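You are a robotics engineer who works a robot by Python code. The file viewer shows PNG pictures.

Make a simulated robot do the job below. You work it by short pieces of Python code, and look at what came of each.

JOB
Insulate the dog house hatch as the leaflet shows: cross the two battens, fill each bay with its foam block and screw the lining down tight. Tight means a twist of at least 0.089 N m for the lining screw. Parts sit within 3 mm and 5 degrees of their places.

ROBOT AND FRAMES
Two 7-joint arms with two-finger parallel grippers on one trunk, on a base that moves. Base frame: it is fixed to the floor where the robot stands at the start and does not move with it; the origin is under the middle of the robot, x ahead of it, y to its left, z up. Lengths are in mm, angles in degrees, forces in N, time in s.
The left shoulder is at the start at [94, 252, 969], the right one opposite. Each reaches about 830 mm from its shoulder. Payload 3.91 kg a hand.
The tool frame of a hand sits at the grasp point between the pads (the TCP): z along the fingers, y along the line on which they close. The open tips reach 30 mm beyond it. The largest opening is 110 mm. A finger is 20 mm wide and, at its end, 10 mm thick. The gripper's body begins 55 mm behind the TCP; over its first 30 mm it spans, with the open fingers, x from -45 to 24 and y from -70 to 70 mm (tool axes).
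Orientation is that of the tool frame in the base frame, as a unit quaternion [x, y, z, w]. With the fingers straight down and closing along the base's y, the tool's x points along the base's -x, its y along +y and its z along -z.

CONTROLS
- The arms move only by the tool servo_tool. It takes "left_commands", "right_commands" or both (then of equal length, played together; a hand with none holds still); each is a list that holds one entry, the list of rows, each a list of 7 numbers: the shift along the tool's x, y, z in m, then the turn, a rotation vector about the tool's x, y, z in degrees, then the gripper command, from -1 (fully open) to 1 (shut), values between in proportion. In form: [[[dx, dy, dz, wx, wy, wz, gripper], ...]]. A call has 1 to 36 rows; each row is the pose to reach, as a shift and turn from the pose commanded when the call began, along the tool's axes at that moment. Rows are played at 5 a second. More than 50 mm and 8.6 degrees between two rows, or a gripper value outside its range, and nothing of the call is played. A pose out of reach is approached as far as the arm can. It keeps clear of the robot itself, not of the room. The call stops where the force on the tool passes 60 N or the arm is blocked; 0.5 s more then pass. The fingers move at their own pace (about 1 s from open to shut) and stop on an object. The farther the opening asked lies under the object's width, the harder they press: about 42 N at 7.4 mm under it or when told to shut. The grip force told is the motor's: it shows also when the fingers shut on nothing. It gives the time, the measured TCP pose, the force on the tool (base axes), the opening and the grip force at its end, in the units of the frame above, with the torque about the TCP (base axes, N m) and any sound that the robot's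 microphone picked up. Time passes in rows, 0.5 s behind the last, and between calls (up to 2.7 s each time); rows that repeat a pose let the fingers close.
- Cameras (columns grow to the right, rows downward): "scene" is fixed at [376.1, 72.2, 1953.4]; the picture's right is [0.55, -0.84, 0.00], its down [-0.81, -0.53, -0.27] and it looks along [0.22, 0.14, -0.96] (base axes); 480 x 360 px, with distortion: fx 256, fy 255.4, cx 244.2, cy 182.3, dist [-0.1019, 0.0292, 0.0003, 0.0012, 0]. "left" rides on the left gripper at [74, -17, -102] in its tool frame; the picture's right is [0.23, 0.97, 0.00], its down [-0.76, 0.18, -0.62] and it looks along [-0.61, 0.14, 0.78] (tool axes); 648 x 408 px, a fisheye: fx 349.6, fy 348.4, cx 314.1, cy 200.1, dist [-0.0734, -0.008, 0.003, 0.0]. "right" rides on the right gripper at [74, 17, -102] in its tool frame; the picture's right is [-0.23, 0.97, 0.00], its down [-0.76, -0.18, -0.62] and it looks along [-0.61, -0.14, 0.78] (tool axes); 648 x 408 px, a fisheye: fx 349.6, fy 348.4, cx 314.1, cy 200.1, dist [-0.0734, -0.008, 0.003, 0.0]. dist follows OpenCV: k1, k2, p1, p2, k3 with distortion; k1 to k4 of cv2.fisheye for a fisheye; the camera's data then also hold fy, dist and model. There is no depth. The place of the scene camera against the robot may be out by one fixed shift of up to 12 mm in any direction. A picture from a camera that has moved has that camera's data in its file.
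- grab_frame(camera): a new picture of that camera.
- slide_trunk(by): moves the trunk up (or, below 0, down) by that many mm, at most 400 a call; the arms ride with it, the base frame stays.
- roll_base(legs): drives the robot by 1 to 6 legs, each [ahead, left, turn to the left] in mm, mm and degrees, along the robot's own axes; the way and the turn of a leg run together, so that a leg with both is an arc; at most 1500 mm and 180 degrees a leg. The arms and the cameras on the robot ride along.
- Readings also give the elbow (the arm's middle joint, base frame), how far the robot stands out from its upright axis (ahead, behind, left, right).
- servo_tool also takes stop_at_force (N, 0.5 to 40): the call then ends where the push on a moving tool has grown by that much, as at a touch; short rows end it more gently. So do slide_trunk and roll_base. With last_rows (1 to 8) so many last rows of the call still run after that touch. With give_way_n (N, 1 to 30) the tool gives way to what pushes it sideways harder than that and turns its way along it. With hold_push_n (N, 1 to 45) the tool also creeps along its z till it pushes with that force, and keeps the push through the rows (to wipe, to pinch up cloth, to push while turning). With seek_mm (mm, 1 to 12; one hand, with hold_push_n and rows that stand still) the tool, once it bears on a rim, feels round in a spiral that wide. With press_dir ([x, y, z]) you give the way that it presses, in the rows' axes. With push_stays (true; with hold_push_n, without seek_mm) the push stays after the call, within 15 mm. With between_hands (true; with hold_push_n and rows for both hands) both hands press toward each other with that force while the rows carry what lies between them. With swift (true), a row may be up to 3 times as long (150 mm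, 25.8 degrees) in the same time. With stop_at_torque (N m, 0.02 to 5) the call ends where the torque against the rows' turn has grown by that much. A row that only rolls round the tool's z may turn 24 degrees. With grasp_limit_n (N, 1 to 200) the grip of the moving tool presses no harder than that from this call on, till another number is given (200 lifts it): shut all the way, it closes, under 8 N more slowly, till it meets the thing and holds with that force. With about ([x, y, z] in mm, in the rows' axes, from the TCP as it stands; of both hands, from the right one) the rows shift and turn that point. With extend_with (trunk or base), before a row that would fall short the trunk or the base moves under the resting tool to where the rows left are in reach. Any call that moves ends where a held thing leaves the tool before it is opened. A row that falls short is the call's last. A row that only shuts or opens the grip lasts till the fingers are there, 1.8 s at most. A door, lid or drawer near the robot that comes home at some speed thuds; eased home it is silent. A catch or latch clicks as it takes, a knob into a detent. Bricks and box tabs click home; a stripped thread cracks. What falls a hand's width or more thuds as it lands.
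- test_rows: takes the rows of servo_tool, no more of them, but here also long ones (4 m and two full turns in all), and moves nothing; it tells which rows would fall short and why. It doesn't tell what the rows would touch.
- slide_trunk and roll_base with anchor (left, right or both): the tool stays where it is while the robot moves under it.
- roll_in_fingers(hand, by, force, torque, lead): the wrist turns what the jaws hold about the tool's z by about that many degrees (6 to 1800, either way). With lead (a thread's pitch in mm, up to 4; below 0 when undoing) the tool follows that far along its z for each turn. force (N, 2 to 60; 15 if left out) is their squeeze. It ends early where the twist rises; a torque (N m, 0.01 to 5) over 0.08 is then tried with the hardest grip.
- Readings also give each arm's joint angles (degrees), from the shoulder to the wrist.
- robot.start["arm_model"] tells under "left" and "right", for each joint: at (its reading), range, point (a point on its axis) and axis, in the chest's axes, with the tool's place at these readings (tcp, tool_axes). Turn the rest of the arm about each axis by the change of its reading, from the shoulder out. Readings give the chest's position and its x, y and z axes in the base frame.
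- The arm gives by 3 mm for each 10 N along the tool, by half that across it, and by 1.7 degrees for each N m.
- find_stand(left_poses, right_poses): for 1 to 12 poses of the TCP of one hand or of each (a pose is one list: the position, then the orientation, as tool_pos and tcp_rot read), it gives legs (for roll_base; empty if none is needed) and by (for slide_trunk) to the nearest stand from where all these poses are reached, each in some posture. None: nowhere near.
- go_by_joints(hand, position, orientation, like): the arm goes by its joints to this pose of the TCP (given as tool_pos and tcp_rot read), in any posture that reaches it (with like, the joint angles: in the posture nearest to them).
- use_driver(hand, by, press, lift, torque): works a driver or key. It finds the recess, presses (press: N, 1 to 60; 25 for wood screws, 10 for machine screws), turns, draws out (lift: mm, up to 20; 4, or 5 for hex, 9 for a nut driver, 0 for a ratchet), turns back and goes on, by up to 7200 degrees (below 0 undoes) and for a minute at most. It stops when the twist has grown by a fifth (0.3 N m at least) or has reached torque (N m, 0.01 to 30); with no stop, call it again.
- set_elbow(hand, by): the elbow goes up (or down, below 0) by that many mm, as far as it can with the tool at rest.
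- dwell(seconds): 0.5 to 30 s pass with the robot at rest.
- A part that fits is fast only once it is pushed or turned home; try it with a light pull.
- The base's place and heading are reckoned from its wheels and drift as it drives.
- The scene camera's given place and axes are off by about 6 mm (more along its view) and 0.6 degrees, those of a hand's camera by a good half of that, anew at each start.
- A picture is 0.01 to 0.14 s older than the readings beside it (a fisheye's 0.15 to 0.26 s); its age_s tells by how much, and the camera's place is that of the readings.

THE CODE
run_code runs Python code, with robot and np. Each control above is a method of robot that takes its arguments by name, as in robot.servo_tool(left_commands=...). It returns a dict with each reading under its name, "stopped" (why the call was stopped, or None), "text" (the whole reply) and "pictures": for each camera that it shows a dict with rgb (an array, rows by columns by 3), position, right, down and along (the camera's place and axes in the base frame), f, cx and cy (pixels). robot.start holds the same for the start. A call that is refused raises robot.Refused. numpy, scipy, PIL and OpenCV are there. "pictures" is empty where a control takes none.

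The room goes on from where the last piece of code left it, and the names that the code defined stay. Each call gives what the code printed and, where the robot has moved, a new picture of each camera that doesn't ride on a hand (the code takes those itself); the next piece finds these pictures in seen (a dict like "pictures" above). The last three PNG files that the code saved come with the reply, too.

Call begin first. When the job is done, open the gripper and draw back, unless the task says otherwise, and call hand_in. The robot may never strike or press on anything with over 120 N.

Request:
begin()

```text
The code runs in /workdir/runs/start0.
t: 0.0
left_tool_pos: [434.3, 387.0, 1169.4]
left_tcp_rot: [0.001, 1.0, 0.0, 0.0]
left_wrist_force: [0.0, 0.7, -0.2]
left_moment: [0.0, -0.04, -0.01]
left_width: 110.3
left_finger_force: 0.1
left_joint angles: [25.8, 137.8, 38.6, 78.3, 135.8, -113.3, 20.1]
left_elbow: [171.3, 461.2, 1217.8]
right_tool_pos: [419.5, -105.8, 1142.9]
right_tcp_rot: [0.001, 1.0, 0.001, 0.001]
right_wrist_force: [0.2, 0.4, 0.3]
right_moment: [0.0, -0.01, 0.0]
right_width: 109.9
right_finger_force: 0.2
right_joint angles: [169.6, 23.9, -81.0, 85.9, -49.7, 115.2, -105.3]
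right_elbow: [324.7, -359.3, 1185.6]
trunk travel left (down, up): [-228.0, 286.0]
robot x, y, heading: [-0.3, 0.4, 0.2]
stands out: [481.0, 323.0, 540.0, 430.0]
chest position: [78.0, -0.3, 982.0]
chest axes: [[0.7944, 0.0, -0.6074], [0.0, 1.0, 0.0], [0.6074, 0.0, 0.7944]]
at 0 s; pictures: scene
```

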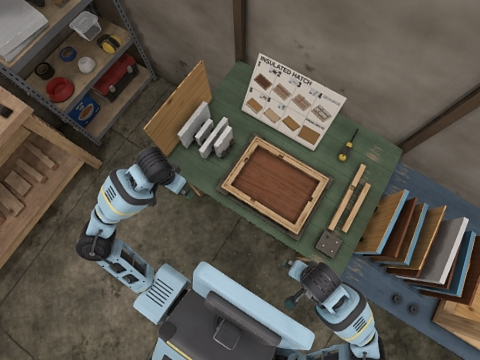

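```python
from PIL import Image
import cv2
print(robot.start.keys())
print(robot.start['arm_model'])
def save(p,name,s=1):
    im=Image.fromarray(p['rgb'])
    if s!=1: im=im.resize((int(im.width*s),int(im.height*s)),Image.LANCZOS)
    im.save(name)
for c in ['scene','left','right']:
    r=robot.grab_frame(camera=c)
    p=r['pictures'][c]
    print({k:v for k,v in p.items() if k!='rgb'})
    save(p,c+'.png',3 if c=='scene' else 2)
print(r.keys())
```

```text
dict_keys(['stopped', 'text', 't', 'left_tool_pos', 'left_tcp_rot', 'left_wrist_force', 'left_moment', 'left_width', 'left_finger_force', 'left_joint angles', 'left_elbow', 'right_tool_pos', 'right_tcp_rot', 'right_wrist_force', 'right_moment', 'right_width', 'right_finger_force', 'right_joint angles', 'right_elbow', 'trunk travel left (down, up)', 'robot x, y, heading', 'stands out', 'chest position', 'chest axes', 'pictures', 'arm_model'])
{'left': {'at': [25.85, 137.79, 38.56, 78.31, 135.84, -113.31, 20.1], 'range': [[-66.0, 170.0], [-23.0, 147.0], [-147.0, 147.0], [2.0, 144.0], [-164.0, 164.0], [-115.0, 115.0], [-172.0, 172.0]], 'point': [[20.0, 182.0, 0.0], [20.0, 252.0, 0.0], [-12.2, 319.1, 66.6], [-71.8, 461.7, 243.4], [-40.7, 453.2, 341.0], [52.2, 387.2, 516.0], [85.6, 387.2, 472.3]], 'axis': [[0.0, -1.0, 0.0], [0.9, 0.0, 0.436], [0.3229, -0.6719, -0.6666], [0.79, 0.5792, -0.2011], [-0.4449, 0.316, -0.838], [-0.2729, -0.939, -0.2092], [-0.6074, -0.0004, 0.7944]], 'slides': [False, False, False, False, False, False, False], 'tcp': [167.6, 387.3, 365.1], 'tool_axes': [[-0.7944, 0.0002, -0.6074], [-0.0001, 1.0, 0.0005], [0.6074, 0.0004, -0.7944]]}, 'right': {'at': [169.62, 23.86, -81.03, 85.89, -49.66, 115.17, -105.28], 'range': [[-66.0, 170.0], [-23.0, 147.0], [-147.0, 147.0], [2.0, 144.0], [-164.0, 164.0], [-115.0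, 115.0], [-172.0, 172.0]], 'point': [[20.0, -182.0, 0.0], [20.0, -252.0, 0.0], [36.5, -292.4, 89.8], [72.4, -359.5, 312.0], [70.7, -287.8, 385.6], [56.2, -105.7, 486.8], [89.7, -105.6, 443.2]], 'axis': [[0.0, -1.0, 0.0], [0.9836, 0.0, -0.1803], [0.1648, -0.4045, 0.8996], [-0.983, -0.1426, 0.116], [-0.0693, 0.8721, 0.4845], [-0.766, 0.2645, -0.5858], [0.6078, 0.0018, -0.7941]], 'slides': [False, False, False, False, False, False, False], 'tcp': [171.7, -105.3, 336.0], 'tool_axes': [[-0.7941, 0.001, -0.6078], [-0.0003, 1.0, 0.002], [0.6078, 0.0018, -0.7941]]}}
{'position': array([ 376.1,   72.2, 1953.4]), 'right': array([ 0.5453, -0.8382,  0.    ]), 'down': array([-0.8081, -0.5257, -0.2659]), 'along': array([ 0.2229,  0.145 , -0.964 ]), 'f': 256.0, 'cx': 244.2, 'cy': 182.3, 'fy': 255.4, 'dist': array([-0.1019,  0.0292,  0.0003,  0.0012,  0.    ]), 'model': 'radial', 'age_s': 0.042}
{'position': array([ 359.1,  369.2, 1270.7]), 'right': array([-2.276e-01,  9.738e-01,  6.000e-04]), 'down': array([0.7613, 0.1776, 0.6237]), 'along': array([ 0.6072,  0.1424, -0.7817]), 'f': 349.6, 'cx': 314.1, 'cy': 200.1, 'fy': 348.4, 'dist': array([-0.0734, -0.008 ,  0.003 ,  0.    ]), 'model': 'fisheye', 'age_s': 0.188}
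{'position': array([ 345.9,  -88.3, 1244.9]), 'right': array([0.2294, 0.9733, 0.0013]), 'down': array([ 0.7614, -0.1803,  0.6227]), 'along': array([ 0.6063, -0.1418, -0.7825]), 'f': 349.6, 'cx': 314.1, 'cy': 200.1, 'fy': 348.4, 'dist': array([-0.0734, -0.008 ,  0.003 ,  0.    ]), 'model': 'fisheye', 'age_s': 0.223}
dict_keys(['stopped', 'text', 'taken', 'pictures'])
at 0 s; pictures: scene.png, left.png, right.png
```

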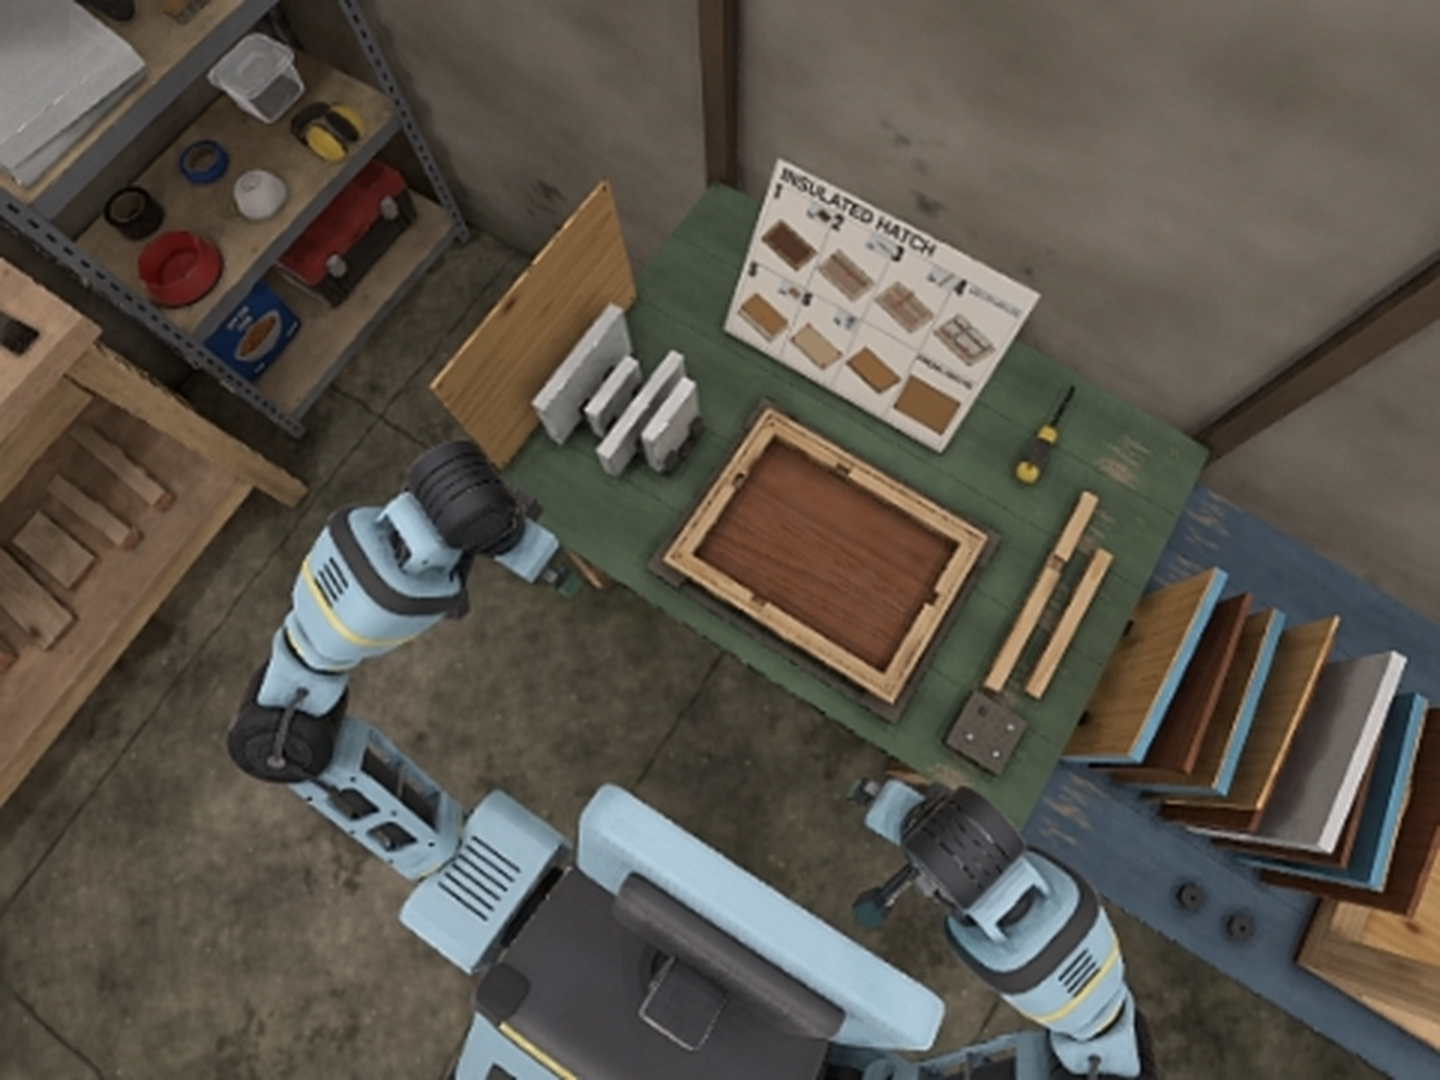

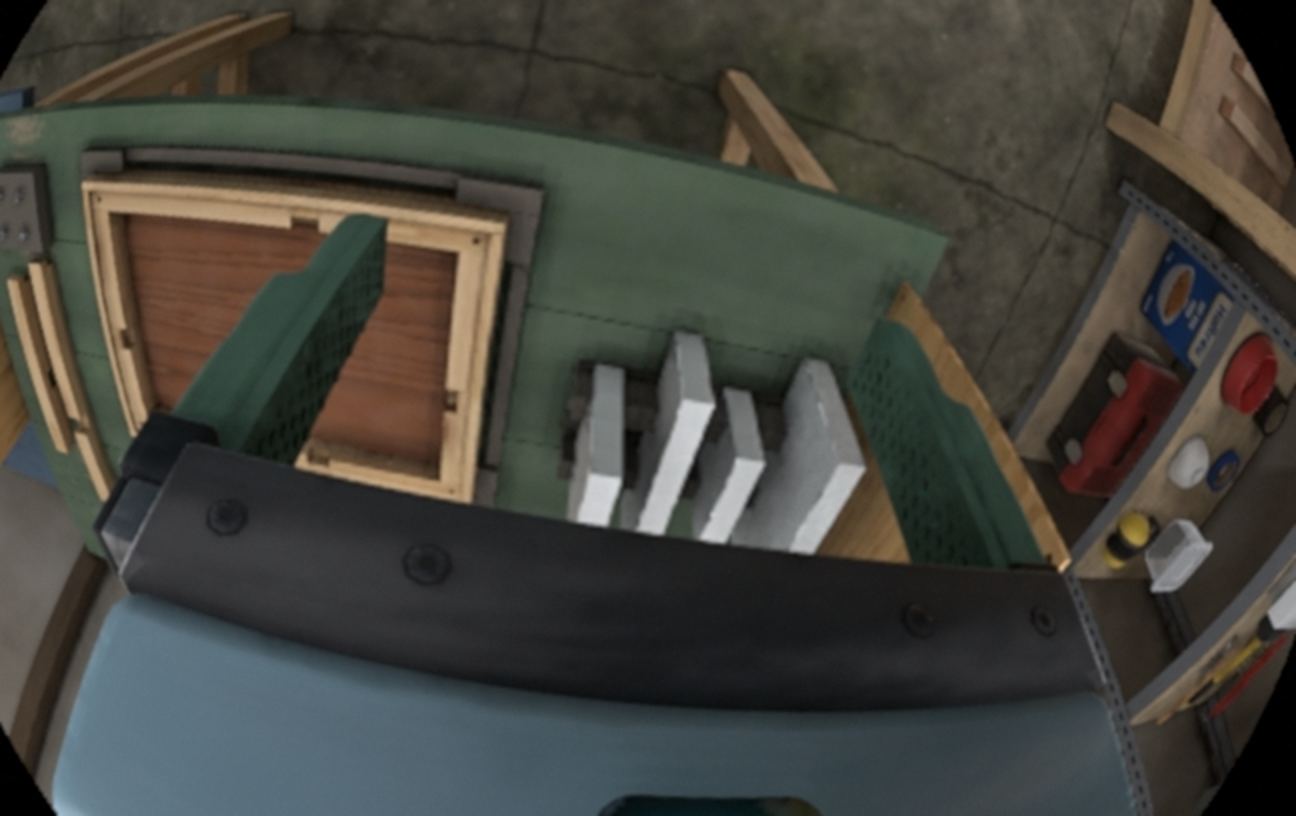

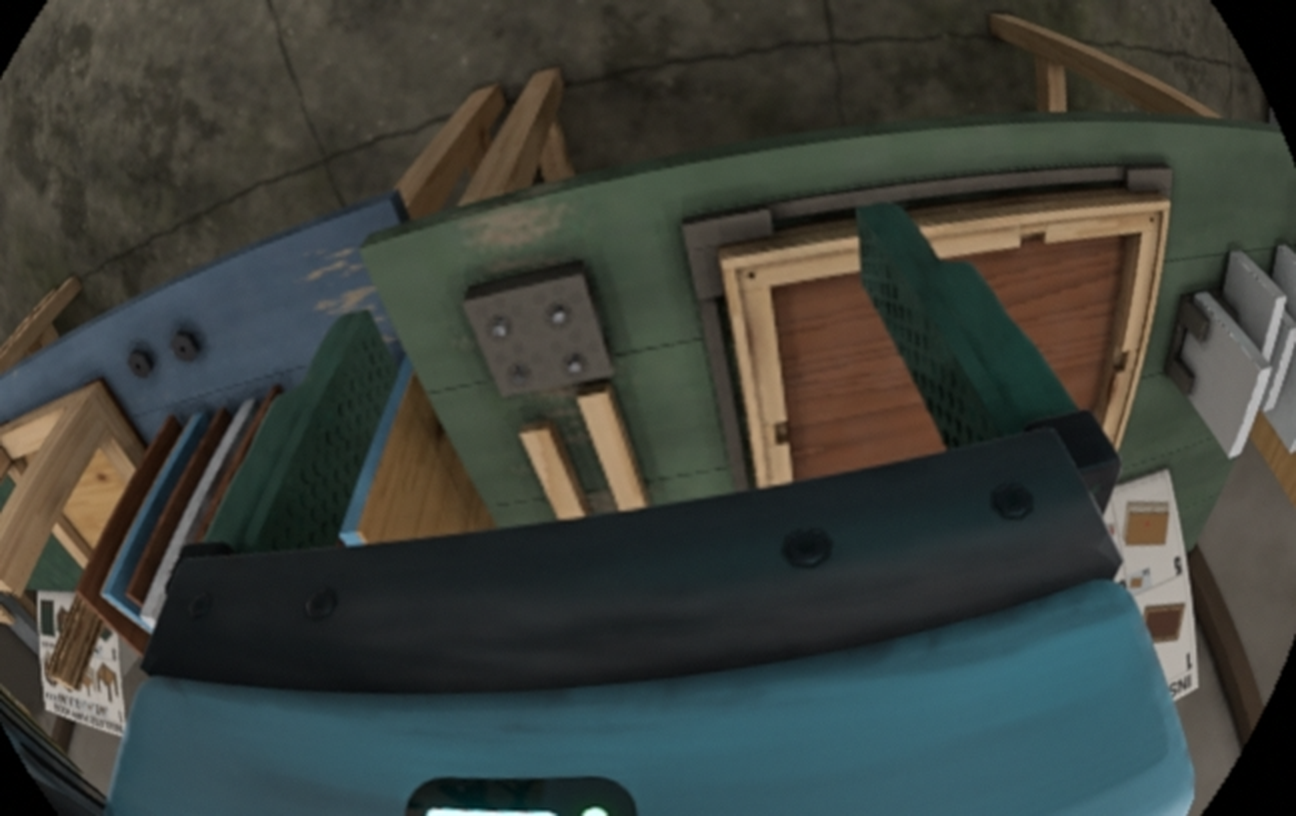

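```python
from scipy.spatial.transform import Rotation as R
import json,pickle
def ray(p,u,v):
    K=np.array([[p['f'],0,p['cx']],[0,p.get('fy',p['f']),p['cy']],[0,0,1.]])
    pts=np.array([[[u,v]]],float)
    if p['model']=='fisheye':
        x=(u-p['cx'])/p['f']; y=(v-p['cy'])/p['fy']; td=np.hypot(x,y); k=p['dist']; t=td
        for _ in range(20):
            t=td/(1+k[0]*t**2+k[1]*t**4+k[2]*t**6+k[3]*t**8)
        d=np.array([x/max(td,1e-9)*np.sin(t),y/max(td,1e-9)*np.sin(t),np.cos(t)])
    else:
        n=cv2.undistortPointsIter(pts,K,np.array(p['dist']),None,None,(3,100,1e-9))[0,0]
        d=np.array([n[0],n[1],1]);d/=np.linalg.norm(d)
    M=np.array([p['right'],p['down'],p['along']]).T
    d=M@d
    return np.array(p['position'],float),d/np.linalg.norm(d)
def proj(p,X):
    X=np.asarray(X,float)
    M=np.array([p['right'],p['down'],p['along']])
    c=(X-np.array(p['position']))@M.T
    k=p['dist']
    if p['model']=='fisheye':
        r=np.hypot(c[...,0],c[...,1]);t=np.arctan2(r,c[...,2])
        td=t*(1+k[0]*t**2+k[1]*t**4+k[2]*t**6+k[3]*t**8)
        x=c[...,0]/np.maximum(r,1e-9)*td;y=c[...,1]/np.maximum(r,1e-9)*td
    else:
        a=c[...,0]/c[...,2];b=c[...,1]/c[...,2];r2=a*a+b*b
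        s=1+k[0]*r2+k[1]*r2**2+k[4]*r2**3
        x=a*s+2*k[2]*a*b+k[3]*(r2+2*a*a);y=b*s+k[2]*(r2+2*b*b)+2*k[3]*a*b
    return np.stack([x*p['f']+p['cx'],y*p['fy']+p['cy']],-1)
def onz(p,u,v,z):
    o,d=ray(p,u,v);return o+d*(z-o[2])/d[2]
def tri(*obs):
    A=np.zeros((3,3));b=np.zeros(3);rs=[]
    for p,u,v in obs:
        o,d=ray(p,u,v);Pm=np.eye(3)-np.outer(d,d);A+=Pm;b+=Pm@o;rs.append((o,Pm))
    X=np.linalg.solve(A,b)
    return X.round(1),[round(float(np.linalg.norm(Pm@(X-o))),1) for o,Pm in rs]
def pic(c):
    return robot.grab_frame(camera=c)['pictures'][c]
S0,L0,R0=pic('scene'),pic('left'),pic('right')
def px(u,v,s): return ((u+.5)/s-.5,(v+.5)/s-.5)
# frame outer corners near
print('near left',tri((S0,*px(664,560,3)),(L0,*px(504,224,2)),(R0,*px(1168,201,2))))
print('near right',tri((S0,*px(893,706,3)),(L0,*px(83,184,2)),(R0,*px(722,259,2))))
print('table near right',tri((S0,*px(1010,845,3)),(R0,*px(363,246,2))))
print('jig nl',tri((S0,*px(646,567,3)),(L0,*px(543,190,2)),(R0,*px(1170,170,2))))
print('jig nr',tri((S0,*px(896,722,3)),(L0,*px(82,152,2)),(R0,*px(683,226,2))))
print('lining top near',tri((S0,*px(432,385,3)),(L0,*px(1068,568,2))))
np.set_printoptions(suppress=True,precision=2,linewidth=150)
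for n,(u,v) in dict(leafbl=(725,328),leafbr=(942,452),tfl=(712,183),tfr=(1208,447),drv=(1028,472),tip=(1072,386),blk=(987,730)).items():
    print(n,onz(S0,*px(u,v,3),850))
```

```text
near left (array([566.6, 325. , 824.7]), [5.6, 5.3, 0.6])
near right (array([568.1, -77.5, 825.3]), [7.0, 7.0, 3.0])
table near right (array([ 486.5, -313.3,  835.5]), [5.9, 5.9])
jig nl (array([546.1, 346.8, 801.9]), [5.4, 4.5, 1.3])
jig nr (array([550. , -98.7, 800.9]), [2.7, 3.0, 3.1])
lining top near (array([ 542.1,  631.6, 1106.2]), [3.0, 3.0])
leafbl [936.66 453.77 850.  ]
leafbr [938.33  50.95 850.  ]
tfl [1170.91  635.13  850.  ]
tfr [1188.49 -308.69  850.  ]
drv [983.88 -78.6  850.  ]
tip [1159.21  -72.58  850.  ]
blk [ 602.   -209.67  850.  ]
at 0 s; pictures: none, as the robot has not moved
```

```python
ST=dict(robot.start)
GR={'left':-1.0,'right':-1.0}
def upd(r):
    for k,v in r.items():
        if k not in('pictures',): ST[k]=v
    return r
def pose(h): return np.array(ST[h+'_tool_pos'],float),R.from_quat(ST[h+'_tcp_rot'])
DOWN=R.from_quat([0,1,0,0])
def ori(yaw=0,pitch=0,roll=0):
    # fingers down; pitch>0 tilts fingers toward the hand's forward (+x at yaw 0); yaw about base z
    return R.from_euler('z',yaw,degrees=True)*R.from_euler('y',-pitch,degrees=True)*R.from_euler('x',roll,degrees=True)*DOWN
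def gw(w): return float(np.clip(1-w/55.,-1,1))
def mkrows(h,wps,step=40,astep=7,g=None,hold=0):
    p0,r0=pose(h); rows=[]; pa,ra=p0,r0
    g=GR[h] if g is None else g
    for pb,rb in wps:
        pb=pa if pb is None else np.array(pb,float); rb=ra if rb is None else rb
        rv=(ra.inv()*rb).as_rotvec()
        n=max(1,int(np.ceil(max(np.linalg.norm(pb-pa)/step,np.degrees(np.linalg.norm(rv))/astep))))
        for i in range(1,n+1):
            p=pa+(pb-pa)*i/n; r=ra*R.from_rotvec(rv*i/n)
            rows.append(list(r0.inv().apply(p-p0)/1000)+list((r0.inv()*r).as_rotvec(degrees=True))+[g])
        pa,ra=pb,rb
    rows+= [rows[-1]]*hold
    return [[float(x) for x in r] for r in rows]
def show(h,r=None):
    p,q=pose(h)
    e=(q*DOWN.inv()).as_euler('ZYX',degrees=True)
    print(h,'t',ST['t'],'pos',p,'ypr',np.array([e[0],-e[1],e[2]]).round(1),'F',ST[h+'_wrist_force'],'M',ST[h+'_moment'],'w',ST[h+'_width'],'gf',ST[h+'_finger_force'],'stop',ST['stopped'])
def extra(r):
    keys=[k for k in r.keys()]
    for l in r['text'].split('\n'):
        if not any(l.startswith(k+':') for k in robot.start.keys()): print('   >',l)
def move(h,pos=None,rot=None,g=None,step=40,astep=7,hold=0,wps=None,quiet=False,**kw):
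    if g is not None: GR[h]=g
    rows=mkrows(h,wps or [(pos,rot)],step,astep,hold=hold)
    assert len(rows)<=36,len(rows)
    r=upd(robot.servo_tool(**{h+'_commands':[rows]},**kw))
    if not quiet: show(h); extra(r)
    return r
def test(h,pos=None,rot=None,wps=None):
    rows=mkrows(h,wps or [(pos,rot)],step=60,astep=12)
    r=robot.test_rows(**{h+'_commands':[rows]})
    print(r['text']); return r
def joints(h): print(h,ST[h+'_joint angles'],'elbow',ST[h+'_elbow'],'chest',ST['chest position'],'trunk',ST['trunk travel left (down, up)'],'base',ST['robot x, y, heading'])
test('left',[700,260,1100],ori(0,35))
```

```text
left hand would fall short: row 6 (row 6: joint 2 at its end (1 is at the shoulder); short by 15.0 mm and 2.0 degrees; another posture of the arm reaches the last pose; with extend_with the robot looks for a place from which the rows are in reach)
at 0 s; pictures: scene
```

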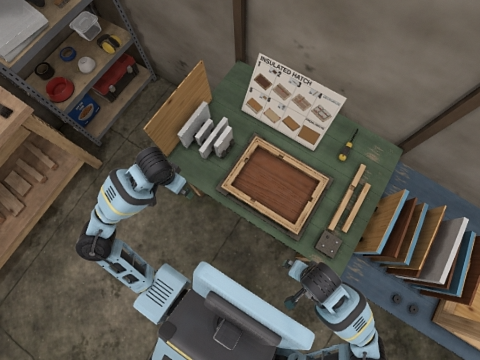

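```python
from scipy.optimize import least_squares
AM=robot.start['arm_model']
def fk(h,q,chest=None,pts=False):
    m=AM[h]; Rm=np.eye(3); t=np.zeros(3); P=[]
    for i in range(7):
        a=np.array(m['axis'][i]);a=a/np.linalg.norm(a);c=np.array(m['point'][i])
        P.append(Rm@c+t)
        Ri=R.from_rotvec(a*np.radians(q[i]-m['at'][i])).as_matrix()
        t=Rm@(c-Ri@c)+t; Rm=Rm@Ri
    p=Rm@np.array(m['tcp'])+t; A=Rm@np.array(m['tool_axes']).T
    cp,ca=chest or (np.array(ST['chest position']),np.array(ST['chest axes']).T)
    if pts: return np.array([ca@x+cp for x in P+[p]])
    return ca@p+cp,R.from_matrix(ca@A)
for h in('left','right'):
    p,r=fk(h,ST[h+'_joint angles']);print(p,r.as_quat());print(fk(h,ST[h+'_joint angles'],pts=True))
def iks(h,pos,rot,n=30,chest=None,seed=0,verbose=True):
    rg=np.array(AM[h]['range']);mid=rg.mean(1);half=(rg[:,1]-rg[:,0])/2;rs=np.random.RandomState(seed);out=[]
    def f(q):
        p,r=fk(h,q,chest);return np.r_[(p-pos),(r*rot.inv()).as_rotvec()*300,3*((q-mid)/half)**3]
    for i in range(n):
        s=least_squares(f,mid+half*rs.uniform(-.8,.8,7),bounds=(rg[:,0],rg[:,1]),max_nfev=60)
        if np.linalg.norm(s.fun[:6])<3 and not any(np.abs(s.x-o[1]).max()<15 for o in out):
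            out.append((float(np.min(half-np.abs(s.x-mid))),s.x))
    out.sort(key=lambda o:-o[0])
    if verbose:
        for m,q in out[:6]: print(round(m),q.round(0),'elbow',fk(h,q,chest,pts=True)[3].round(0))
    return out
iks('left',np.array([700,260,1100]),ori(0,35),12)
print()
iks('left',np.array([700,200,850]),ori(0,0),12)
print()
iks('right',np.array([700,-100,850]),ori(0,0),12)
def P7(p,r): return [float(x) for x in list(p)+list(r.as_quat())]
r=robot.find_stand(left_poses=[P7([850,300,830],ori()),P7([580,300,830],ori()),P7([750,630,1080],ori())],right_poses=[P7([850,-60,830],ori()),P7([600,-220,830],ori()),P7([850,300,950],ori())]);print(r['text'])
r=robot.find_stand(right_poses=[P7([1020,-85,810],ori())]);print(r['text'])
```

```text
[ 433.14  386.93 1170.14] [0. 1. 0. 0.]
[[  93.89  181.7   969.85]
 [  93.89  251.7   969.85]
 [ 108.83  318.79 1042.32]
 [ 169.02  461.34 1218.95]
 [ 253.02  452.81 1277.57]
 [ 433.11  386.73 1360.11]
 [ 433.1   386.76 1305.11]
 [ 433.14  386.93 1170.14]]
[ 418.6  -105.93 1144.67] [0. 1. 0. 0.]
[[  93.89 -182.3   969.85]
 [  93.89 -252.3   969.85]
 [ 161.54 -292.76 1031.12]
 [ 325.03 -360.02 1185.76]
 [ 368.4  -288.37 1245.3 ]
 [ 418.37 -106.33 1334.62]
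 [ 418.52 -106.23 1279.64]
 [ 418.6  -105.93 1144.67]]
20 [147.  30. -69.  64.  72. -95.  31.] elbow [ 375.  394. 1080.]
19 [ 151.   31.  -77.   64. -102.   92. -148.] elbow [ 367.  398. 1095.]
0 [ 129.  -12.   23.   64.  -28. -115.  -16.] elbow [ 421.  193. 1007.]

21 [ 135.   17.  -94.   46.  -83.   94. -151.] elbow [ 418.  322. 1014.]
19 [134.  17. -89.  46.  93. -96.  29.] elbow [ 419.  322. 1006.]
0 [147. -23. 127.  46.  57.  83. 165.] elbow [ 397.  144. 1059.]
0 [ 116.  -18.   35.   46.  -43. -115.  -11.] elbow [414. 164. 930.]
0 [121. -23.  53.  46. 119. 109. 164.] elbow [410. 144. 952.]

20 [ 135.    3.  -93.   35.  -84.   95. -148.] elbow [ 425. -238. 1012.]
18 [133.   3. -87.  35.  91. -97.  32.] elbow [ 426. -237. 1005.]
13 [ 128.    1.  -69.   35.   72. -102.   31.] elbow [ 427. -233.  983.]
legs: [[375.0, 300.0, 0.0]]
by: 200.0
legs: [[450.0, 75.0, 0.0]]
by: 100.0
at 0 s; pictures: scene
```

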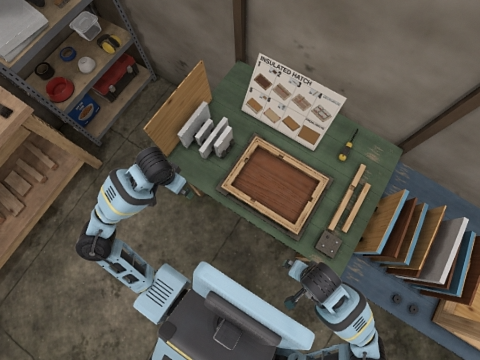

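```python
r=upd(robot.slide_trunk(by=100));print(r['text'])
sol=iks('left',np.array([620,260,1200]),ori(0,25),14)
```

```text
t: 1.8
left_tool_pos: [433.5, 387.8, 1267.7]
left_tcp_rot: [0.002, 1.0, 0.0, -0.001]
left_wrist_force: [0.8, -0.4, 0.5]
left_moment: [-0.01, -0.01, 0.02]
left_width: 110.3
left_finger_force: 0.0
left_joint angles: [17.3, 140.0, 39.3, 73.5, 135.5, -113.5, 17.9]
left_elbow: [166.1, 448.9, 1315.2]
right_tool_pos: [419.0, -105.4, 1243.1]
right_tcp_rot: [0.001, 1.0, 0.001, 0.001]
right_wrist_force: [1.0, -0.2, 0.3]
right_moment: [0.01, -0.01, -0.01]
right_width: 109.9
right_finger_force: 0.1
right_joint angles: [165.3, 22.5, -84.0, 81.6, -50.4, 115.1, -109.4]
right_elbow: [306.5, -350.6, 1285.8]
trunk travel left (down, up): [-328.0, 186.0]
robot x, y, heading: [-0.2, 0.4, 0.2]
stands out: [482.0, 311.0, 530.0, 422.0]
chest position: [60.2, -0.1, 1074.2]
chest axes: [[0.8469, 0.0, -0.5318], [0.0, 1.0, -0.0001], [0.5318, 0.0, 0.8469]]
14 [ 152.   35.  -83.   71.  -90.  101. -143.] elbow [ 328.  416. 1211.]
13 [ 150.   34.  -80.   71.   89. -102.   37.] elbow [ 332.  415. 1206.]
1 [-16. 146.  75.  71. 105. -90.  35.] elbow [ 300.  414. 1253.]
1 [ -15.  146.   74.   71.  -74.   89. -145.] elbow [ 298.  413. 1255.]
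at 2 s; pictures: scene
```

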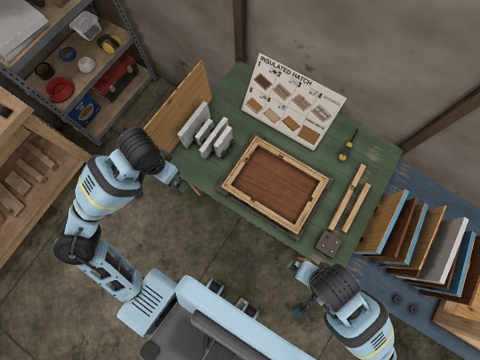

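```python
def gbj(h,pos,rot,like=None):
    kw={} if like is None else dict(like=[float(x) for x in like])
    r=upd(robot.go_by_joints(hand=h,position=[float(x) for x in pos],orientation=[float(x) for x in rot.as_quat()],**kw));show(h);extra(r);joints(h);return r
gbj('left',[620,260,1200],ori(0,25),[150,34,-80,71,89,-102,37])
L1=pic('left');save(L1,'l.png',2)
```

```text
Traceback (most recent call last):
  File "code6", line 4, in <module>
    gbj('left',[620,260,1200],ori(0,25),[150,34,-80,71,89,-102,37])
    ~~~^^^^^^^^^^^^^^^^^^^^^^^^^^^^^^^^^^^^^^^^^^^^^^^^^^^^^^^^^^^^
  File "code6", line 3, in gbj
    r=upd(robot.go_by_joints(hand=h,position=[float(x) for x in pos],orientation=[float(x) for x in rot.as_quat()],**kw));show(h);extra(r);joints(h);return r
          ~~~~~~~~~~~~~~~~~~^^^^^^^^^^^^^^^^^^^^^^^^^^^^^^^^^^^^^^^^^^^^^^^^^^^^^^^^^^^^^^^^^^^^^^^^^^^^^^^^^^^^^^^^^^^^
Refused: it found no way there; nothing moved
at 2 s; pictures: scene
```

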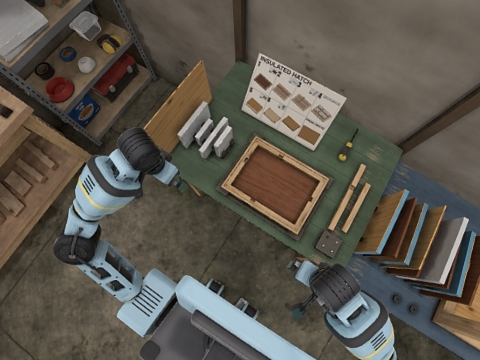

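```python
qa=np.array(ST['left_joint angles']);qb=np.array([150,34,-80,71,89,-102,37.])
for s in np.linspace(0,1,9):
    q=qa+(qb-qa)*s;P=fk('left',q,pts=True);print(q.round(0),P[3].round(0),P[5].round(0),P[7].round(0))
```

```text
[  17.  140.   39.   74.  136. -114.   18.] [ 168.  451. 1316.] [ 434.  387. 1458.] [ 434.  387. 1268.]
[  34.  127.   24.   73.  130. -112.   20.] [  98.  511. 1273.] [ 353.  535. 1446.] [ 382.  515. 1259.]
[  50.  114.    9.   73.  124. -111.   23.] [  62.  555. 1203.] [ 300.  646. 1377.] [ 349.  601. 1199.]
[  67.  100.   -5.   73.  118. -109.   25.] [  69.  580. 1127.] [ 304.  703. 1285.] [ 361.  633. 1118.]
[  84.   87.  -20.   72.  112. -108.   27.] [ 116.  584. 1068.] [ 364.  701. 1211.] [ 418.  610. 1053.]
[ 100.   74.  -35.   72.  106. -106.   30.] [ 188.  567. 1045.] [ 452.  640. 1188.] [ 496.  542. 1031.]
[ 117.   60.  -50.   72.  101. -105.   32.] [ 262.  530. 1066.] [ 528.  533. 1222.] [ 566.  448. 1057.]
[ 133.   47.  -65.   71.   95. -103.   35.] [ 316.  478. 1124.] [ 561.  398. 1294.] [ 609.  347. 1117.]
[ 150.   34.  -80.   71.   89. -102.   37.] [ 333.  413. 1205.] [ 541.  256. 1370.] [ 620.  255. 1197.]
at 2 s; pictures: none, as the robot has not moved
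```

```python
qs=[qa,np.array([30,100,60,85,120,-80,20.]),np.array([150,75,-60,85,110,-80,25.]),qb]
for a,b in zip(qs[:-1],qs[1:]):
    for s in np.linspace(0,1,5):
        q=a+(b-a)*s;P=fk('left',q,pts=True);print(q.round(0),P[3].round(0),P[5].round(0),P[7].round(0))
    print()
```

```text
[  17.  140.   39.   74.  136. -114.   18.] [ 168.  451. 1316.] [ 434.  387. 1458.] [ 434.  387. 1268.]
[  20.  130.   44.   76.  132. -105.   18.] [ 145.  493. 1284.] [ 393.  440. 1460.] [ 439.  412. 1277.]
[ 24. 120.  50.  79. 128. -97.  19.] [ 124.  529. 1245.] [ 349.  491. 1453.] [ 440.  438. 1295.]
[ 27. 110.  55.  82. 124. -88.  19.] [ 107.  556. 1198.] [ 303.  540. 1436.] [ 433.  467. 1318.]
[ 30. 100.  60.  85. 120. -80.  20.] [  95.  575. 1146.] [ 257.  585. 1409.] [ 415.  504. 1343.]

[ 30. 100.  60.  85. 120. -80.  20.] [  95.  575. 1146.] [ 257.  585. 1409.] [ 415.  504. 1343.]
[ 60.  94.  30.  85. 118. -80.  21.] [  83.  583. 1108.] [ 243.  630. 1368.] [ 407.  555. 1309.]
[ 90.  88.   0.  85. 115. -80.  22.] [ 105.  584. 1081.] [ 269.  641. 1337.] [ 431.  558. 1282.]
[120.  81. -30.  85. 112. -80.  24.] [ 143.  579. 1087.] [ 312.  611. 1344.] [ 466.  518. 1285.]
[150.  75. -60.  85. 110. -80.  25.] [ 168.  567. 1129.] [ 335.  553. 1388.] [ 487.  463. 1318.]

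[150.  75. -60.  85. 110. -80.  25.] [ 168.  567. 1129.] [ 335.  553. 1388.] [ 487.  463. 1318.]
[150.  65. -65.  82. 105. -86.  28.] [ 218.  541. 1153.] [ 404.  493. 1394.] [ 538.  411. 1288.]
[150.  54. -70.  78. 100. -91.  31.] [ 263.  506. 1174.] [ 463.  422. 1393.] [ 577.  357. 1256.]
[150.  44. -75.  74.  94. -96.  34.] [ 302.  463. 1191.] [ 509.  342. 1385.] [ 604.  305. 1225.]
[ 150.   34.  -80.   71.   89. -102.   37.] [ 333.  413. 1205.] [ 541.  256. 1370.] [ 620.  255. 1197.]
at 2 s; pictures: none, as the robot has not moved
```

```python
for q in qs[1:3]:
    p,r_=fk('left',q); gbj('left',p,r_,q)
gbj('left',[620,260,1200],ori(0,25),qb)
L1=pic('left');save(L1,'l.png',2)
```

```text
left t 7.0 pos [ 413.9  503.  1342.2] ypr [ 32.6  53.7 -54.3] F [0.4, 0.7, -0.1] M [-0.02, -0.02, 0.04] w 110.3 gf 0.0 stop None
left [58.6, 140.2, -19.6, 85.4, 6.6, 58.2, 156.7] elbow [-9.6, 474.4, 1296.8] chest [59.3, 0.1, 1075.6] trunk [-328.0, 186.0] base [-0.3, 0.4, 0.2]
left t 8.2 pos [ 485.5  463.5 1322.1] ypr [ 30.4  51.  -54.3] F [0.0, -0.2, -0.3] M [0.0, 0.02, 0.06] w 110.3 gf 0.0 stop None
left [45.3, 141.9, -13.4, 85.2, 14.2, 52.7, 153.4] elbow [48.1, 462.6, 1321.2] chest [59.5, -0.2, 1074.9] trunk [-328.0, 186.0] base [-0.3, 0.4, 0.2]
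Traceback (most recent call last):
  File "code9", line 3, in <module>
    gbj('left',[620,260,1200],ori(0,25),qb)
    ~~~^^^^^^^^^^^^^^^^^^^^^^^^^^^^^^^^^^^^
  File "code6", line 3, in gbj
    r=upd(robot.go_by_joints(hand=h,position=[float(x) for x in pos],orientation=[float(x) for x in rot.as_quat()],**kw));show(h);extra(r);joints(h);return r
          ~~~~~~~~~~~~~~~~~~^^^^^^^^^^^^^^^^^^^^^^^^^^^^^^^^^^^^^^^^^^^^^^^^^^^^^^^^^^^^^^^^^^^^^^^^^^^^^^^^^^^^^^^^^^^^
Refused: it found no way there; nothing moved
at 8 s; pictures: scene
```

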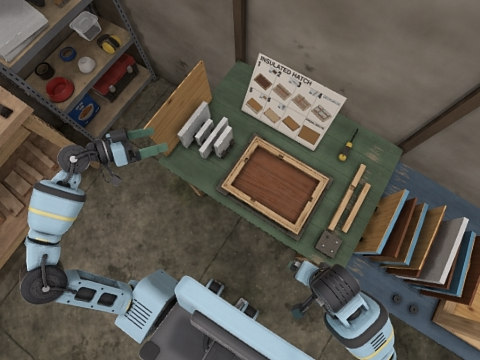

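```python
def jac(h,q):
    p0,r0=fk(h,q);J=np.zeros((6,7))
    for i in range(7):
        d=q.copy();d[i]+=.01;p,r=fk(h,d);J[:,i]=np.r_[p-p0,(r*r0.inv()).as_rotvec()*300]/.01
    return J
def selfmo(h,sg,n=200,q=None):
    q=np.array(ST[h+'_joint angles']) if q is None else q.copy();p0,r0=fk(h,q);prev=None;rg=np.array(AM[h]['range'])
    for i in range(n):
        J=jac(h,q);v=np.linalg.svd(J)[2][-1]
        if prev is None: v=v*sg*np.sign(v[0])
        elif v@prev<0: v=-v
        prev=v;q=q+v*2
        p,r=fk(h,q);q=q+np.linalg.pinv(J)@np.r_[p0-p,(r0*r.inv()).as_rotvec()*300]
        if i%10==0: print(q.round(0),fk(h,q,pts=True)[3].round(0))
        if (q<rg[:,0]).any() or (q>rg[:,1]).any(): print('limit',q.round(0));break
selfmo('left',1);print();selfmo('left',-1)
```

```text
[ 46. 141. -13.  85.  13.  53. 154.] [  46.  466. 1319.]
[ 47. 134.  -5.  85.  -1.  52. 164.] [  46.  493. 1294.]
limit [ 47. 128.   2.  85. -14.  53. 173.]

[ 45. 143. -14.  85.  16.  53. 152.] [  46.  460. 1324.]
limit [ 43. 148. -19.  85.  25.  55. 146.]
at 8 s; pictures: none, as the robot has not moved
```

```python
def pathchk(h,qa,qb):
    pa=fk(h,qa)[0];pb=fk(h,qb)[0];dv=0;zm=1e9
    for s in np.linspace(0,1,15):
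        p=fk(h,qa+(qb-qa)*s)[0]
        t=np.clip((p-pa)@(pb-pa)/max((pb-pa)@(pb-pa),1e-6),0,1);dv=max(dv,np.linalg.norm(p-pa-t*(pb-pa)));zm=min(zm,p[2])
    return round(dv),round(min(pa[2],pb[2])-zm)
pT=np.array([350,780,1300.]);rT=ori(50,55)
test('left',pT,rT)
sol=iks('left',pT,rT,25)
qn=np.array(ST['left_joint angles'])
for m,q in sol: print(q.round(0),pathchk('left',qn,q))
```

```text
left hand would fall short: row 4, 5, 6 (row 4: joint 2, 7 at its end (1 is at the shoulder); short by 46.0 mm and 10.0 degrees; another posture of the arm reaches the last pose; with extend_with the robot looks for a place from which the rows are in reach)
31 [ 57. 116.   7.  69.  79. -79.  23.] elbow [  41.  550. 1210.]
29 [ 52. 109.  23.  69.  69. -86.  21.] elbow [  62.  563. 1184.]
23 [ 41. 104.  42.  69.  60. -92.  18.] elbow [  82.  570. 1166.]
20 [150.  29.  43.  69. -58. -93. -45.] elbow [ 316.  429. 1216.]
15 [  58.  121.   -1.   69.  -94.   74. -157.] elbow [  31.  539. 1229.]
14 [156.  24.  51.  69. 111.  86. 132.] elbow [ 312.  408. 1243.]
[ 57. 116.   7.  69.  79. -79.  23.] (182, 0)
[ 52. 109.  23.  69.  69. -86.  21.] (193, 0)
[ 41. 104.  42.  69.  60. -92.  18.] (204, 0)
[150.  29.  43.  69. -58. -93. -45.] (287, 11)
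[  58.  121.   -1.   69.  -94.   74. -157.] (26, 11)
[156.  24.  51.  69. 111.  86. 132.] (422, 79)
[ 140.   72.  -26.   69.   26. -107.    2.] (163, 4)
at 8 s; pictures: scene
```

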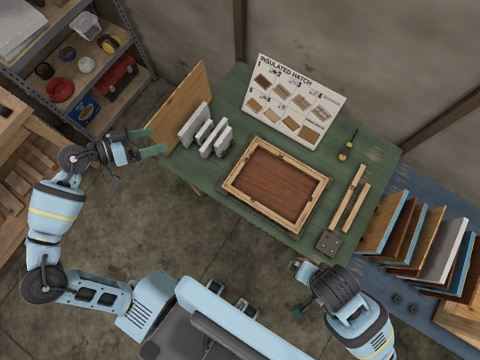

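```python
try: gbj('left',pT,rT,[150,60,-15,69,10,-100,0])
except robot.Refused as e: print(e)
```

```text
left t 11.8 pos [ 349.9  779.8 1299.5] ypr [49.8 54.9  0.1] F [-0.6, 0.5, 0.5] M [0.0, 0.03, -0.02] w 110.3 gf 0.1 stop None
left [53.8, 134.5, -20.1, 69.1, 108.6, -58.1, 21.2] elbow [19.0, 496.8, 1285.3] chest [59.8, -0.4, 1075.1] trunk [-328.0, 186.0] base [-0.3, 0.4, 0.2]
at 12 s; pictures: scene
```

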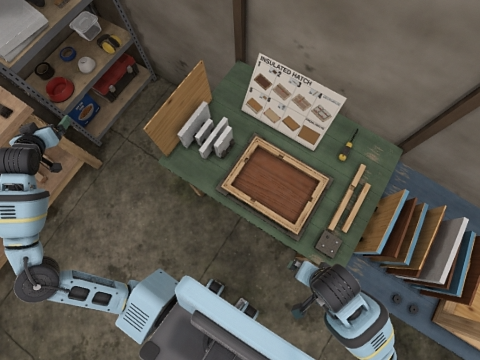

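```python
r=upd(robot.slide_trunk(by=170));show('left');show('right');joints('left');print(ST['chest axes'])
qn=np.array(ST['left_joint angles'])
for pT,rT in [([560,260,1240],ori(0,25)),([520,350,1220],ori(0,35))]:
    sol=iks('left',np.array(pT),rT,16,verbose=False)
    for m,q in sol: print(pT,round(m),q.round(0),pathchk('left',qn,q))
```

```text
left t 14.5 pos [ 351.9  779.7 1467.1] ypr [49.9 54.9  0.2] F [0.4, 0.8, -0.1] M [-0.01, 0.0, 0.02] w 110.3 gf 0.2 stop None
right t 14.5 pos [ 421.3 -104.9 1410.9] ypr [-0.1 -0.   0.2] F [0.0, -0.4, 0.8] M [-0.04, -0.01, -0.01] w 109.9 gf 0.1 stop None
left [21.5, 120.0, 9.0, 63.2, 85.7, -69.9, 26.1] elbow [20.1, 539.3, 1415.9] chest [0.1, 0.3, 1248.1] trunk [-498.0, 16.0] base [-0.2, 0.4, 0.2]
[[0.9795, -0.0001, -0.2013], [0.0001, 1.0, 0.0], [0.2013, 0.0, 0.9795]]
[560, 260, 1240] 30 [ 124.   44.  -93.   92.  -92.   85. -133.] (139, 7)
[560, 260, 1240] 28 [122.  45. -90.  92.  86. -87.  47.] (235, 86)
[560, 260, 1240] 8 [ -39.  139.   61.   92.  -79.   71. -134.] (288, 0)
[520, 350, 1220] 35 [ 117.   65.  -85.  108. -103.   80. -136.] (102, 1)
[520, 350, 1220] 31 [107.  64. -73. 108.  75. -84.  43.] (174, 31)
[520, 350, 1220] 24 [ -24.  123.   43.  108.  -89.   58. -133.] (252, 0)
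[520, 350, 1220] 0 [157. -23. 139. 108.  81.  47. 107.] (406, 101)
at 14 s; pictures: scene
```

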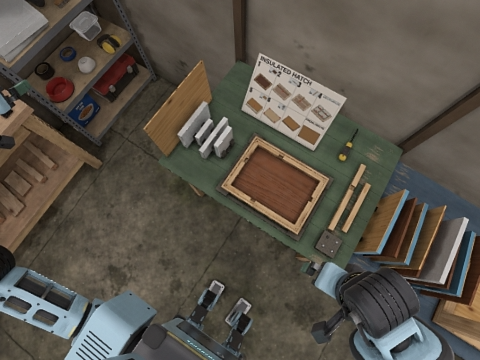

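```python
try: gbj('left',[520,350,1220],ori(0,35),[107,64,-73,108,75,-84,43])
except robot.Refused as e: print(e)
```

```text
left t 18.3 pos [ 519.6  350.5 1220.6] ypr [ 0.1 34.9 -0. ] F [0.0, -0.3, -0.7] M [-0.02, 0.02, -0.01] w 110.3 gf 0.0 stop None
left [103.2, 63.0, -70.0, 107.6, 73.5, -85.3, 42.7] elbow [193.8, 534.0, 1261.0] chest [-4.2, -1.3, 1250.7] trunk [-498.0, 16.0] base [-0.3, 0.4, 0.2]
at 18 s; pictures: scene
```

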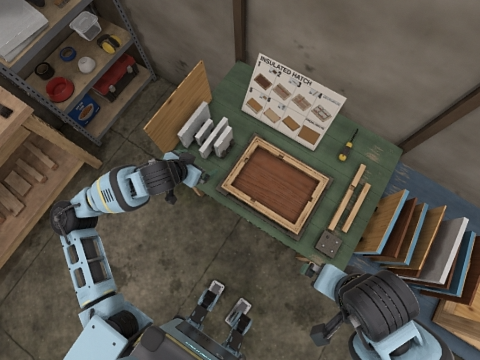

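```python
joints('right');qn=np.array(ST['right_joint angles'])
for pT,rT in [([560,-200,1260],ori(0,45)),([560,-150,1260],ori(20,60))]:
    sol=iks('right',np.array(pT),rT,16,verbose=False)
    for m,q in sol: print(pT,round(m),q.round(0),pathchk('right',qn,q))
```

```text
right [141.4, 18.5, -87.9, 70.5, -56.3, 114.9, -119.5] elbow [264.1, -328.5, 1458.2] chest [-4.2, -1.3, 1250.7] trunk [-498.0, 16.0] base [-0.3, 0.4, 0.2]
[560, -200, 1260] 38 [ 123.   43.  -93.  105. -112.   77. -115.] (10, 0)
[560, -200, 1260] 31 [113.  42. -79. 105.  63. -84.  61.] (196, 0)
[560, -200, 1260] 21 [100.  39. -63. 105.  56. -94.  56.] (206, 0)
[560, -200, 1260] 6 [ -39.  141.   63.  105. -102.   62. -110.] (427, 65)
[560, -200, 1260] 0 [ 72. -23.  11. 105. 152. 114. 163.] (249, 0)
[560, -200, 1260] 0 [  72.  -22.   10.  105.  -26. -115.  -16.] (347, 0)
[560, -150, 1260] 32 [102.  45. -71. 112.  53. -67.  51.] (166, 0)
[560, -150, 1260] 32 [ 114.   46.  -88.  112. -124.   59. -122.] (19, 0)
[560, -150, 1260] 30 [ 77.  31. -38. 112.  42. -85.  34.] (201, 0)
[560, -150, 1260] 9 [ -40.  138.   60.  112. -121.   41. -108.] (464, 71)
at 18 s; pictures: none, as the robot has not moved
```

```python
move('right',[560,-150,1300],ori(10,65))
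try: gbj('right',[560,-150,1280],ori(10,65),[102,45,-71,112,53,-67,51])
except robot.Refused as e: print(e)
```

```text
right t 20.8 pos [ 561.3 -151.  1299.4] ypr [10.3 65.   0.1] F [0.1, 0.8, -0.5] M [-0.02, 0.02, 0.05] w 109.9 gf 0.0 stop None
   > right joints allow a turn about the tool's z of: [330.0, -100.0]
right t 26.1 pos [ 560.3 -150.8 1280.2] ypr [10.2 65.2 -0.4] F [0.1, 0.3, -0.2] M [0.01, 0.02, -0.01] w 109.9 gf 0.2 stop None
right [127.1, 42.9, -101.7, 114.5, 47.5, -61.8, 77.8] elbow [254.5, -455.9, 1359.5] chest [-4.0, -0.0, 1250.5] trunk [-498.0, 16.0] base [-0.3, 0.4, 0.2]
at 26 s; pictures: scene
```

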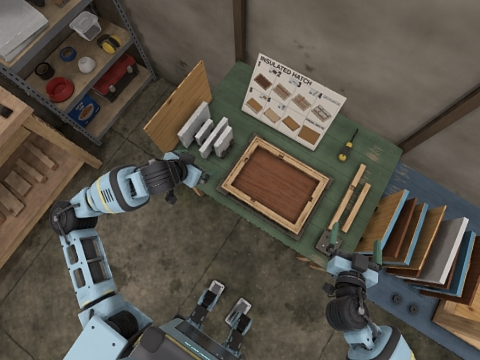

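```python
S1=pic('scene');save(S1,'s.png',3)
move('right',[480,-150,1280],ori(0,0))
R1=pic('right');save(R1,'r.png',2)
for z in(0,100,200): print(z,onz(S1,217,283,z),onz(S1,244,299,z))
print('leg foot L',onz(L0,*px(735,75,2),0),onz(R0,*px(1000,20,2),0))
print('leg foot R',onz(L0,*px(283,20,2),0),onz(R0,*px(545,75,2),0))
print('edge',onz(L0,*px(947,238,2),790),onz(R0,*px(363,246,2),790),onz(R0,*px(1000,122,2),790))
```

```text
right t 29.2 pos [ 481.8 -149.9 1281.2] ypr [ 0.3 -0.1  0.3] F [-0.2, 0.0, -0.3] M [0.03, 0.01, 0.0] w 109.9 gf 0.0 stop None
   > right joints allow a turn about the tool's z of: [140.0, -230.0]
0 [ 83.92 117.77   0.  ] [  98.53 -106.1     0.  ]
100 [ 98.88 115.44 100.  ] [112.74 -96.97 100.  ]
200 [113.84 113.11 200.  ] [126.95 -87.84 200.  ]
leg foot L [556.9  615.96   0.  ] [553.59 605.5    0.  ]
leg foot R [ 571.47 -272.53    0.  ] [ 549.79 -288.24    0.  ]
edge [506.87 671.56 790.  ] [ 505.43 -332.36  790.  ] [504.16 157.46 790.  ]
at 29 s; pictures: scene, s.png, r.png
```

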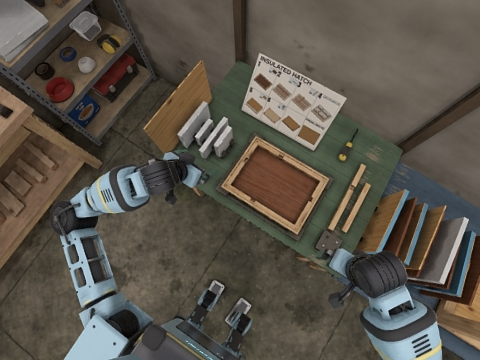

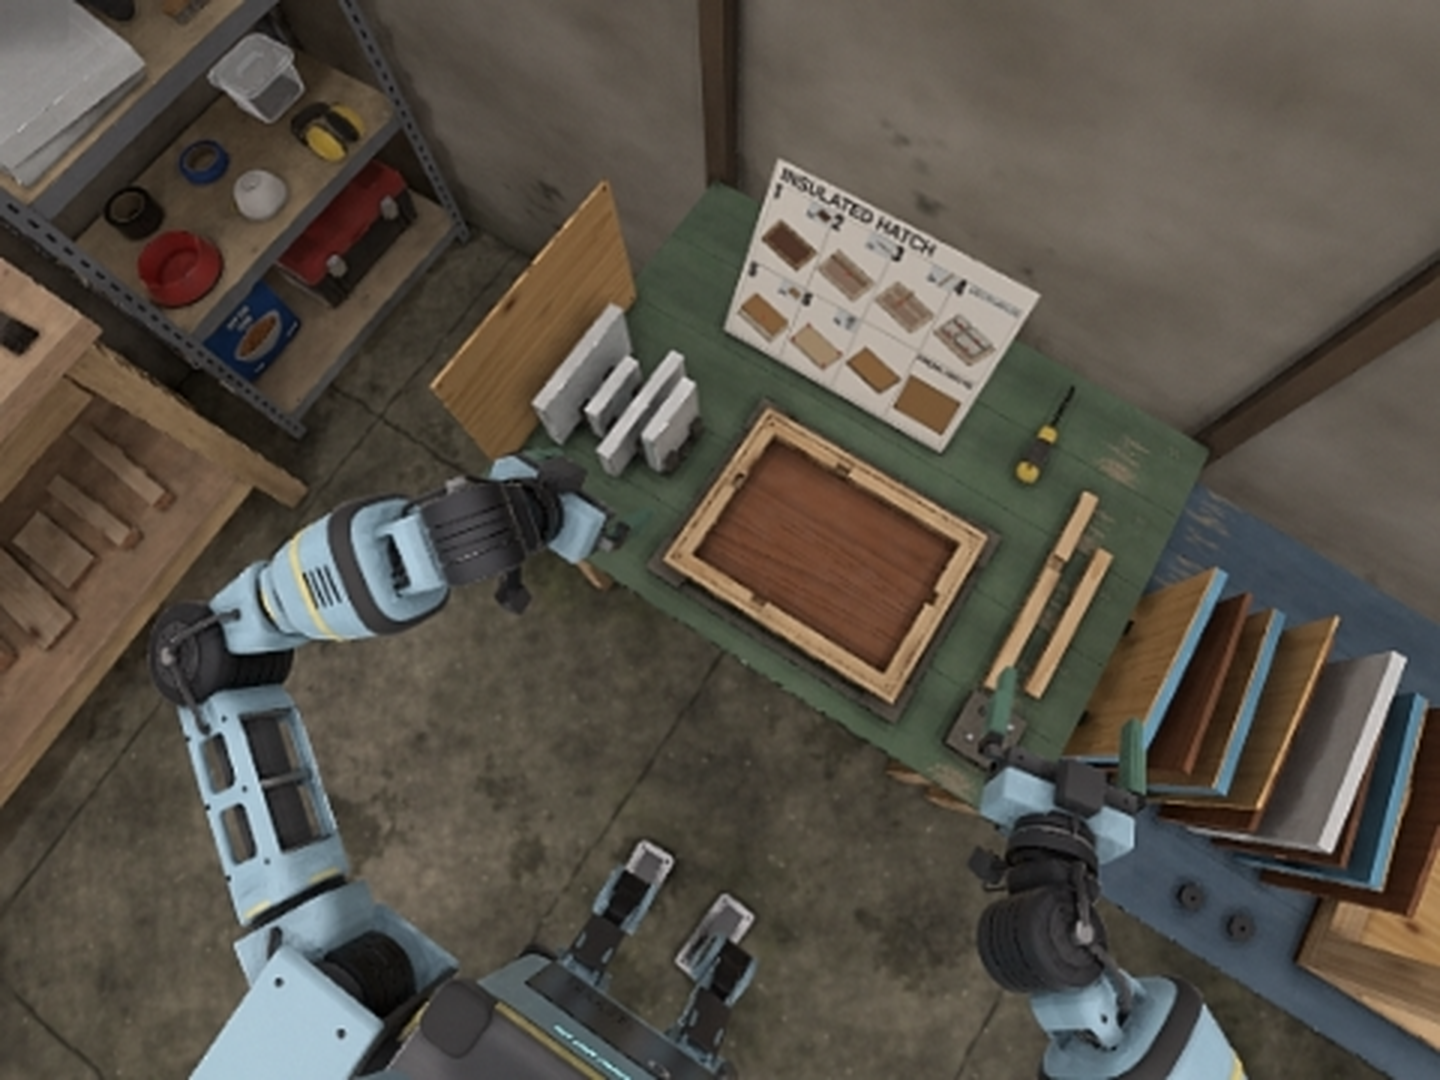

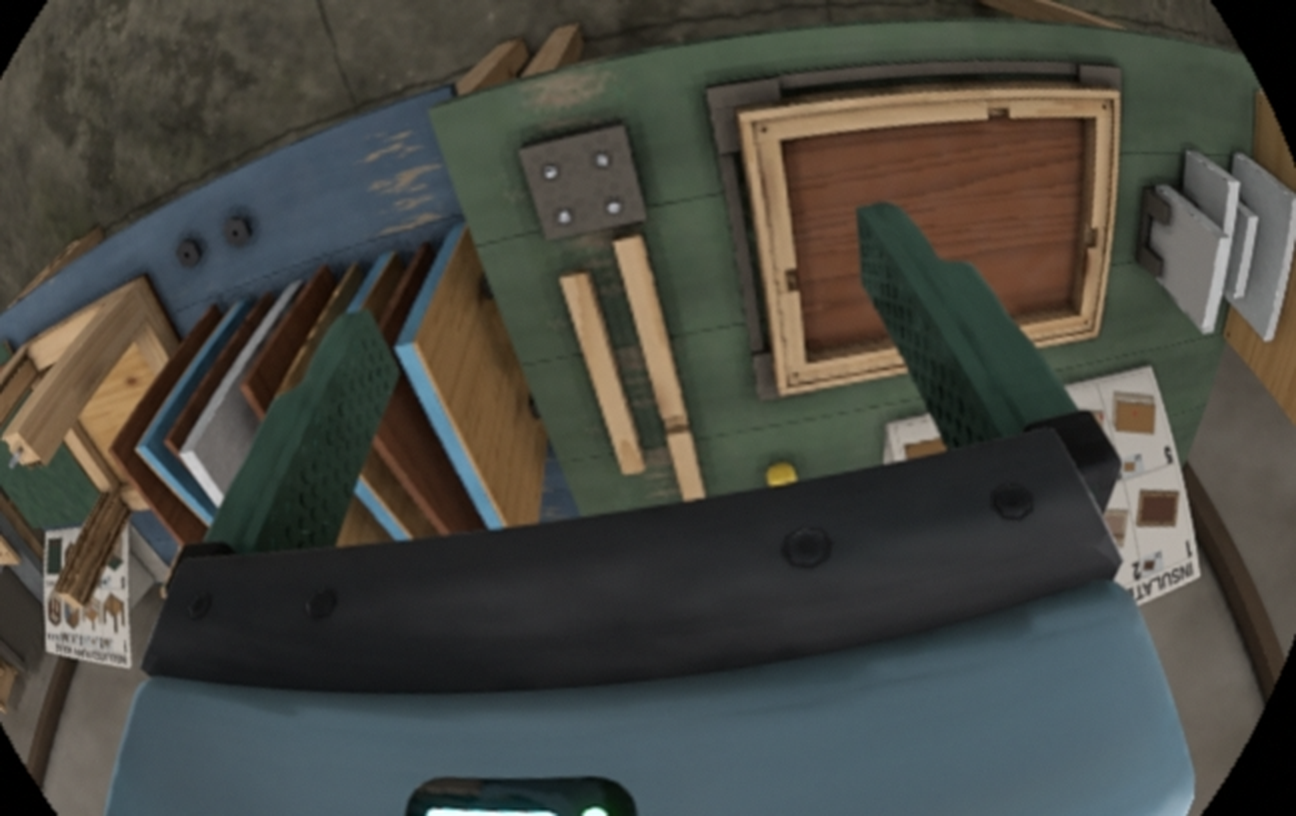

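```python
test('right',[430,-150,1230],ori(0,-30))
test('right',[430,-150,1230],ori(120,0))
```

```text
every row is in reach
every row is in reach
at 29 s; pictures: scene
```

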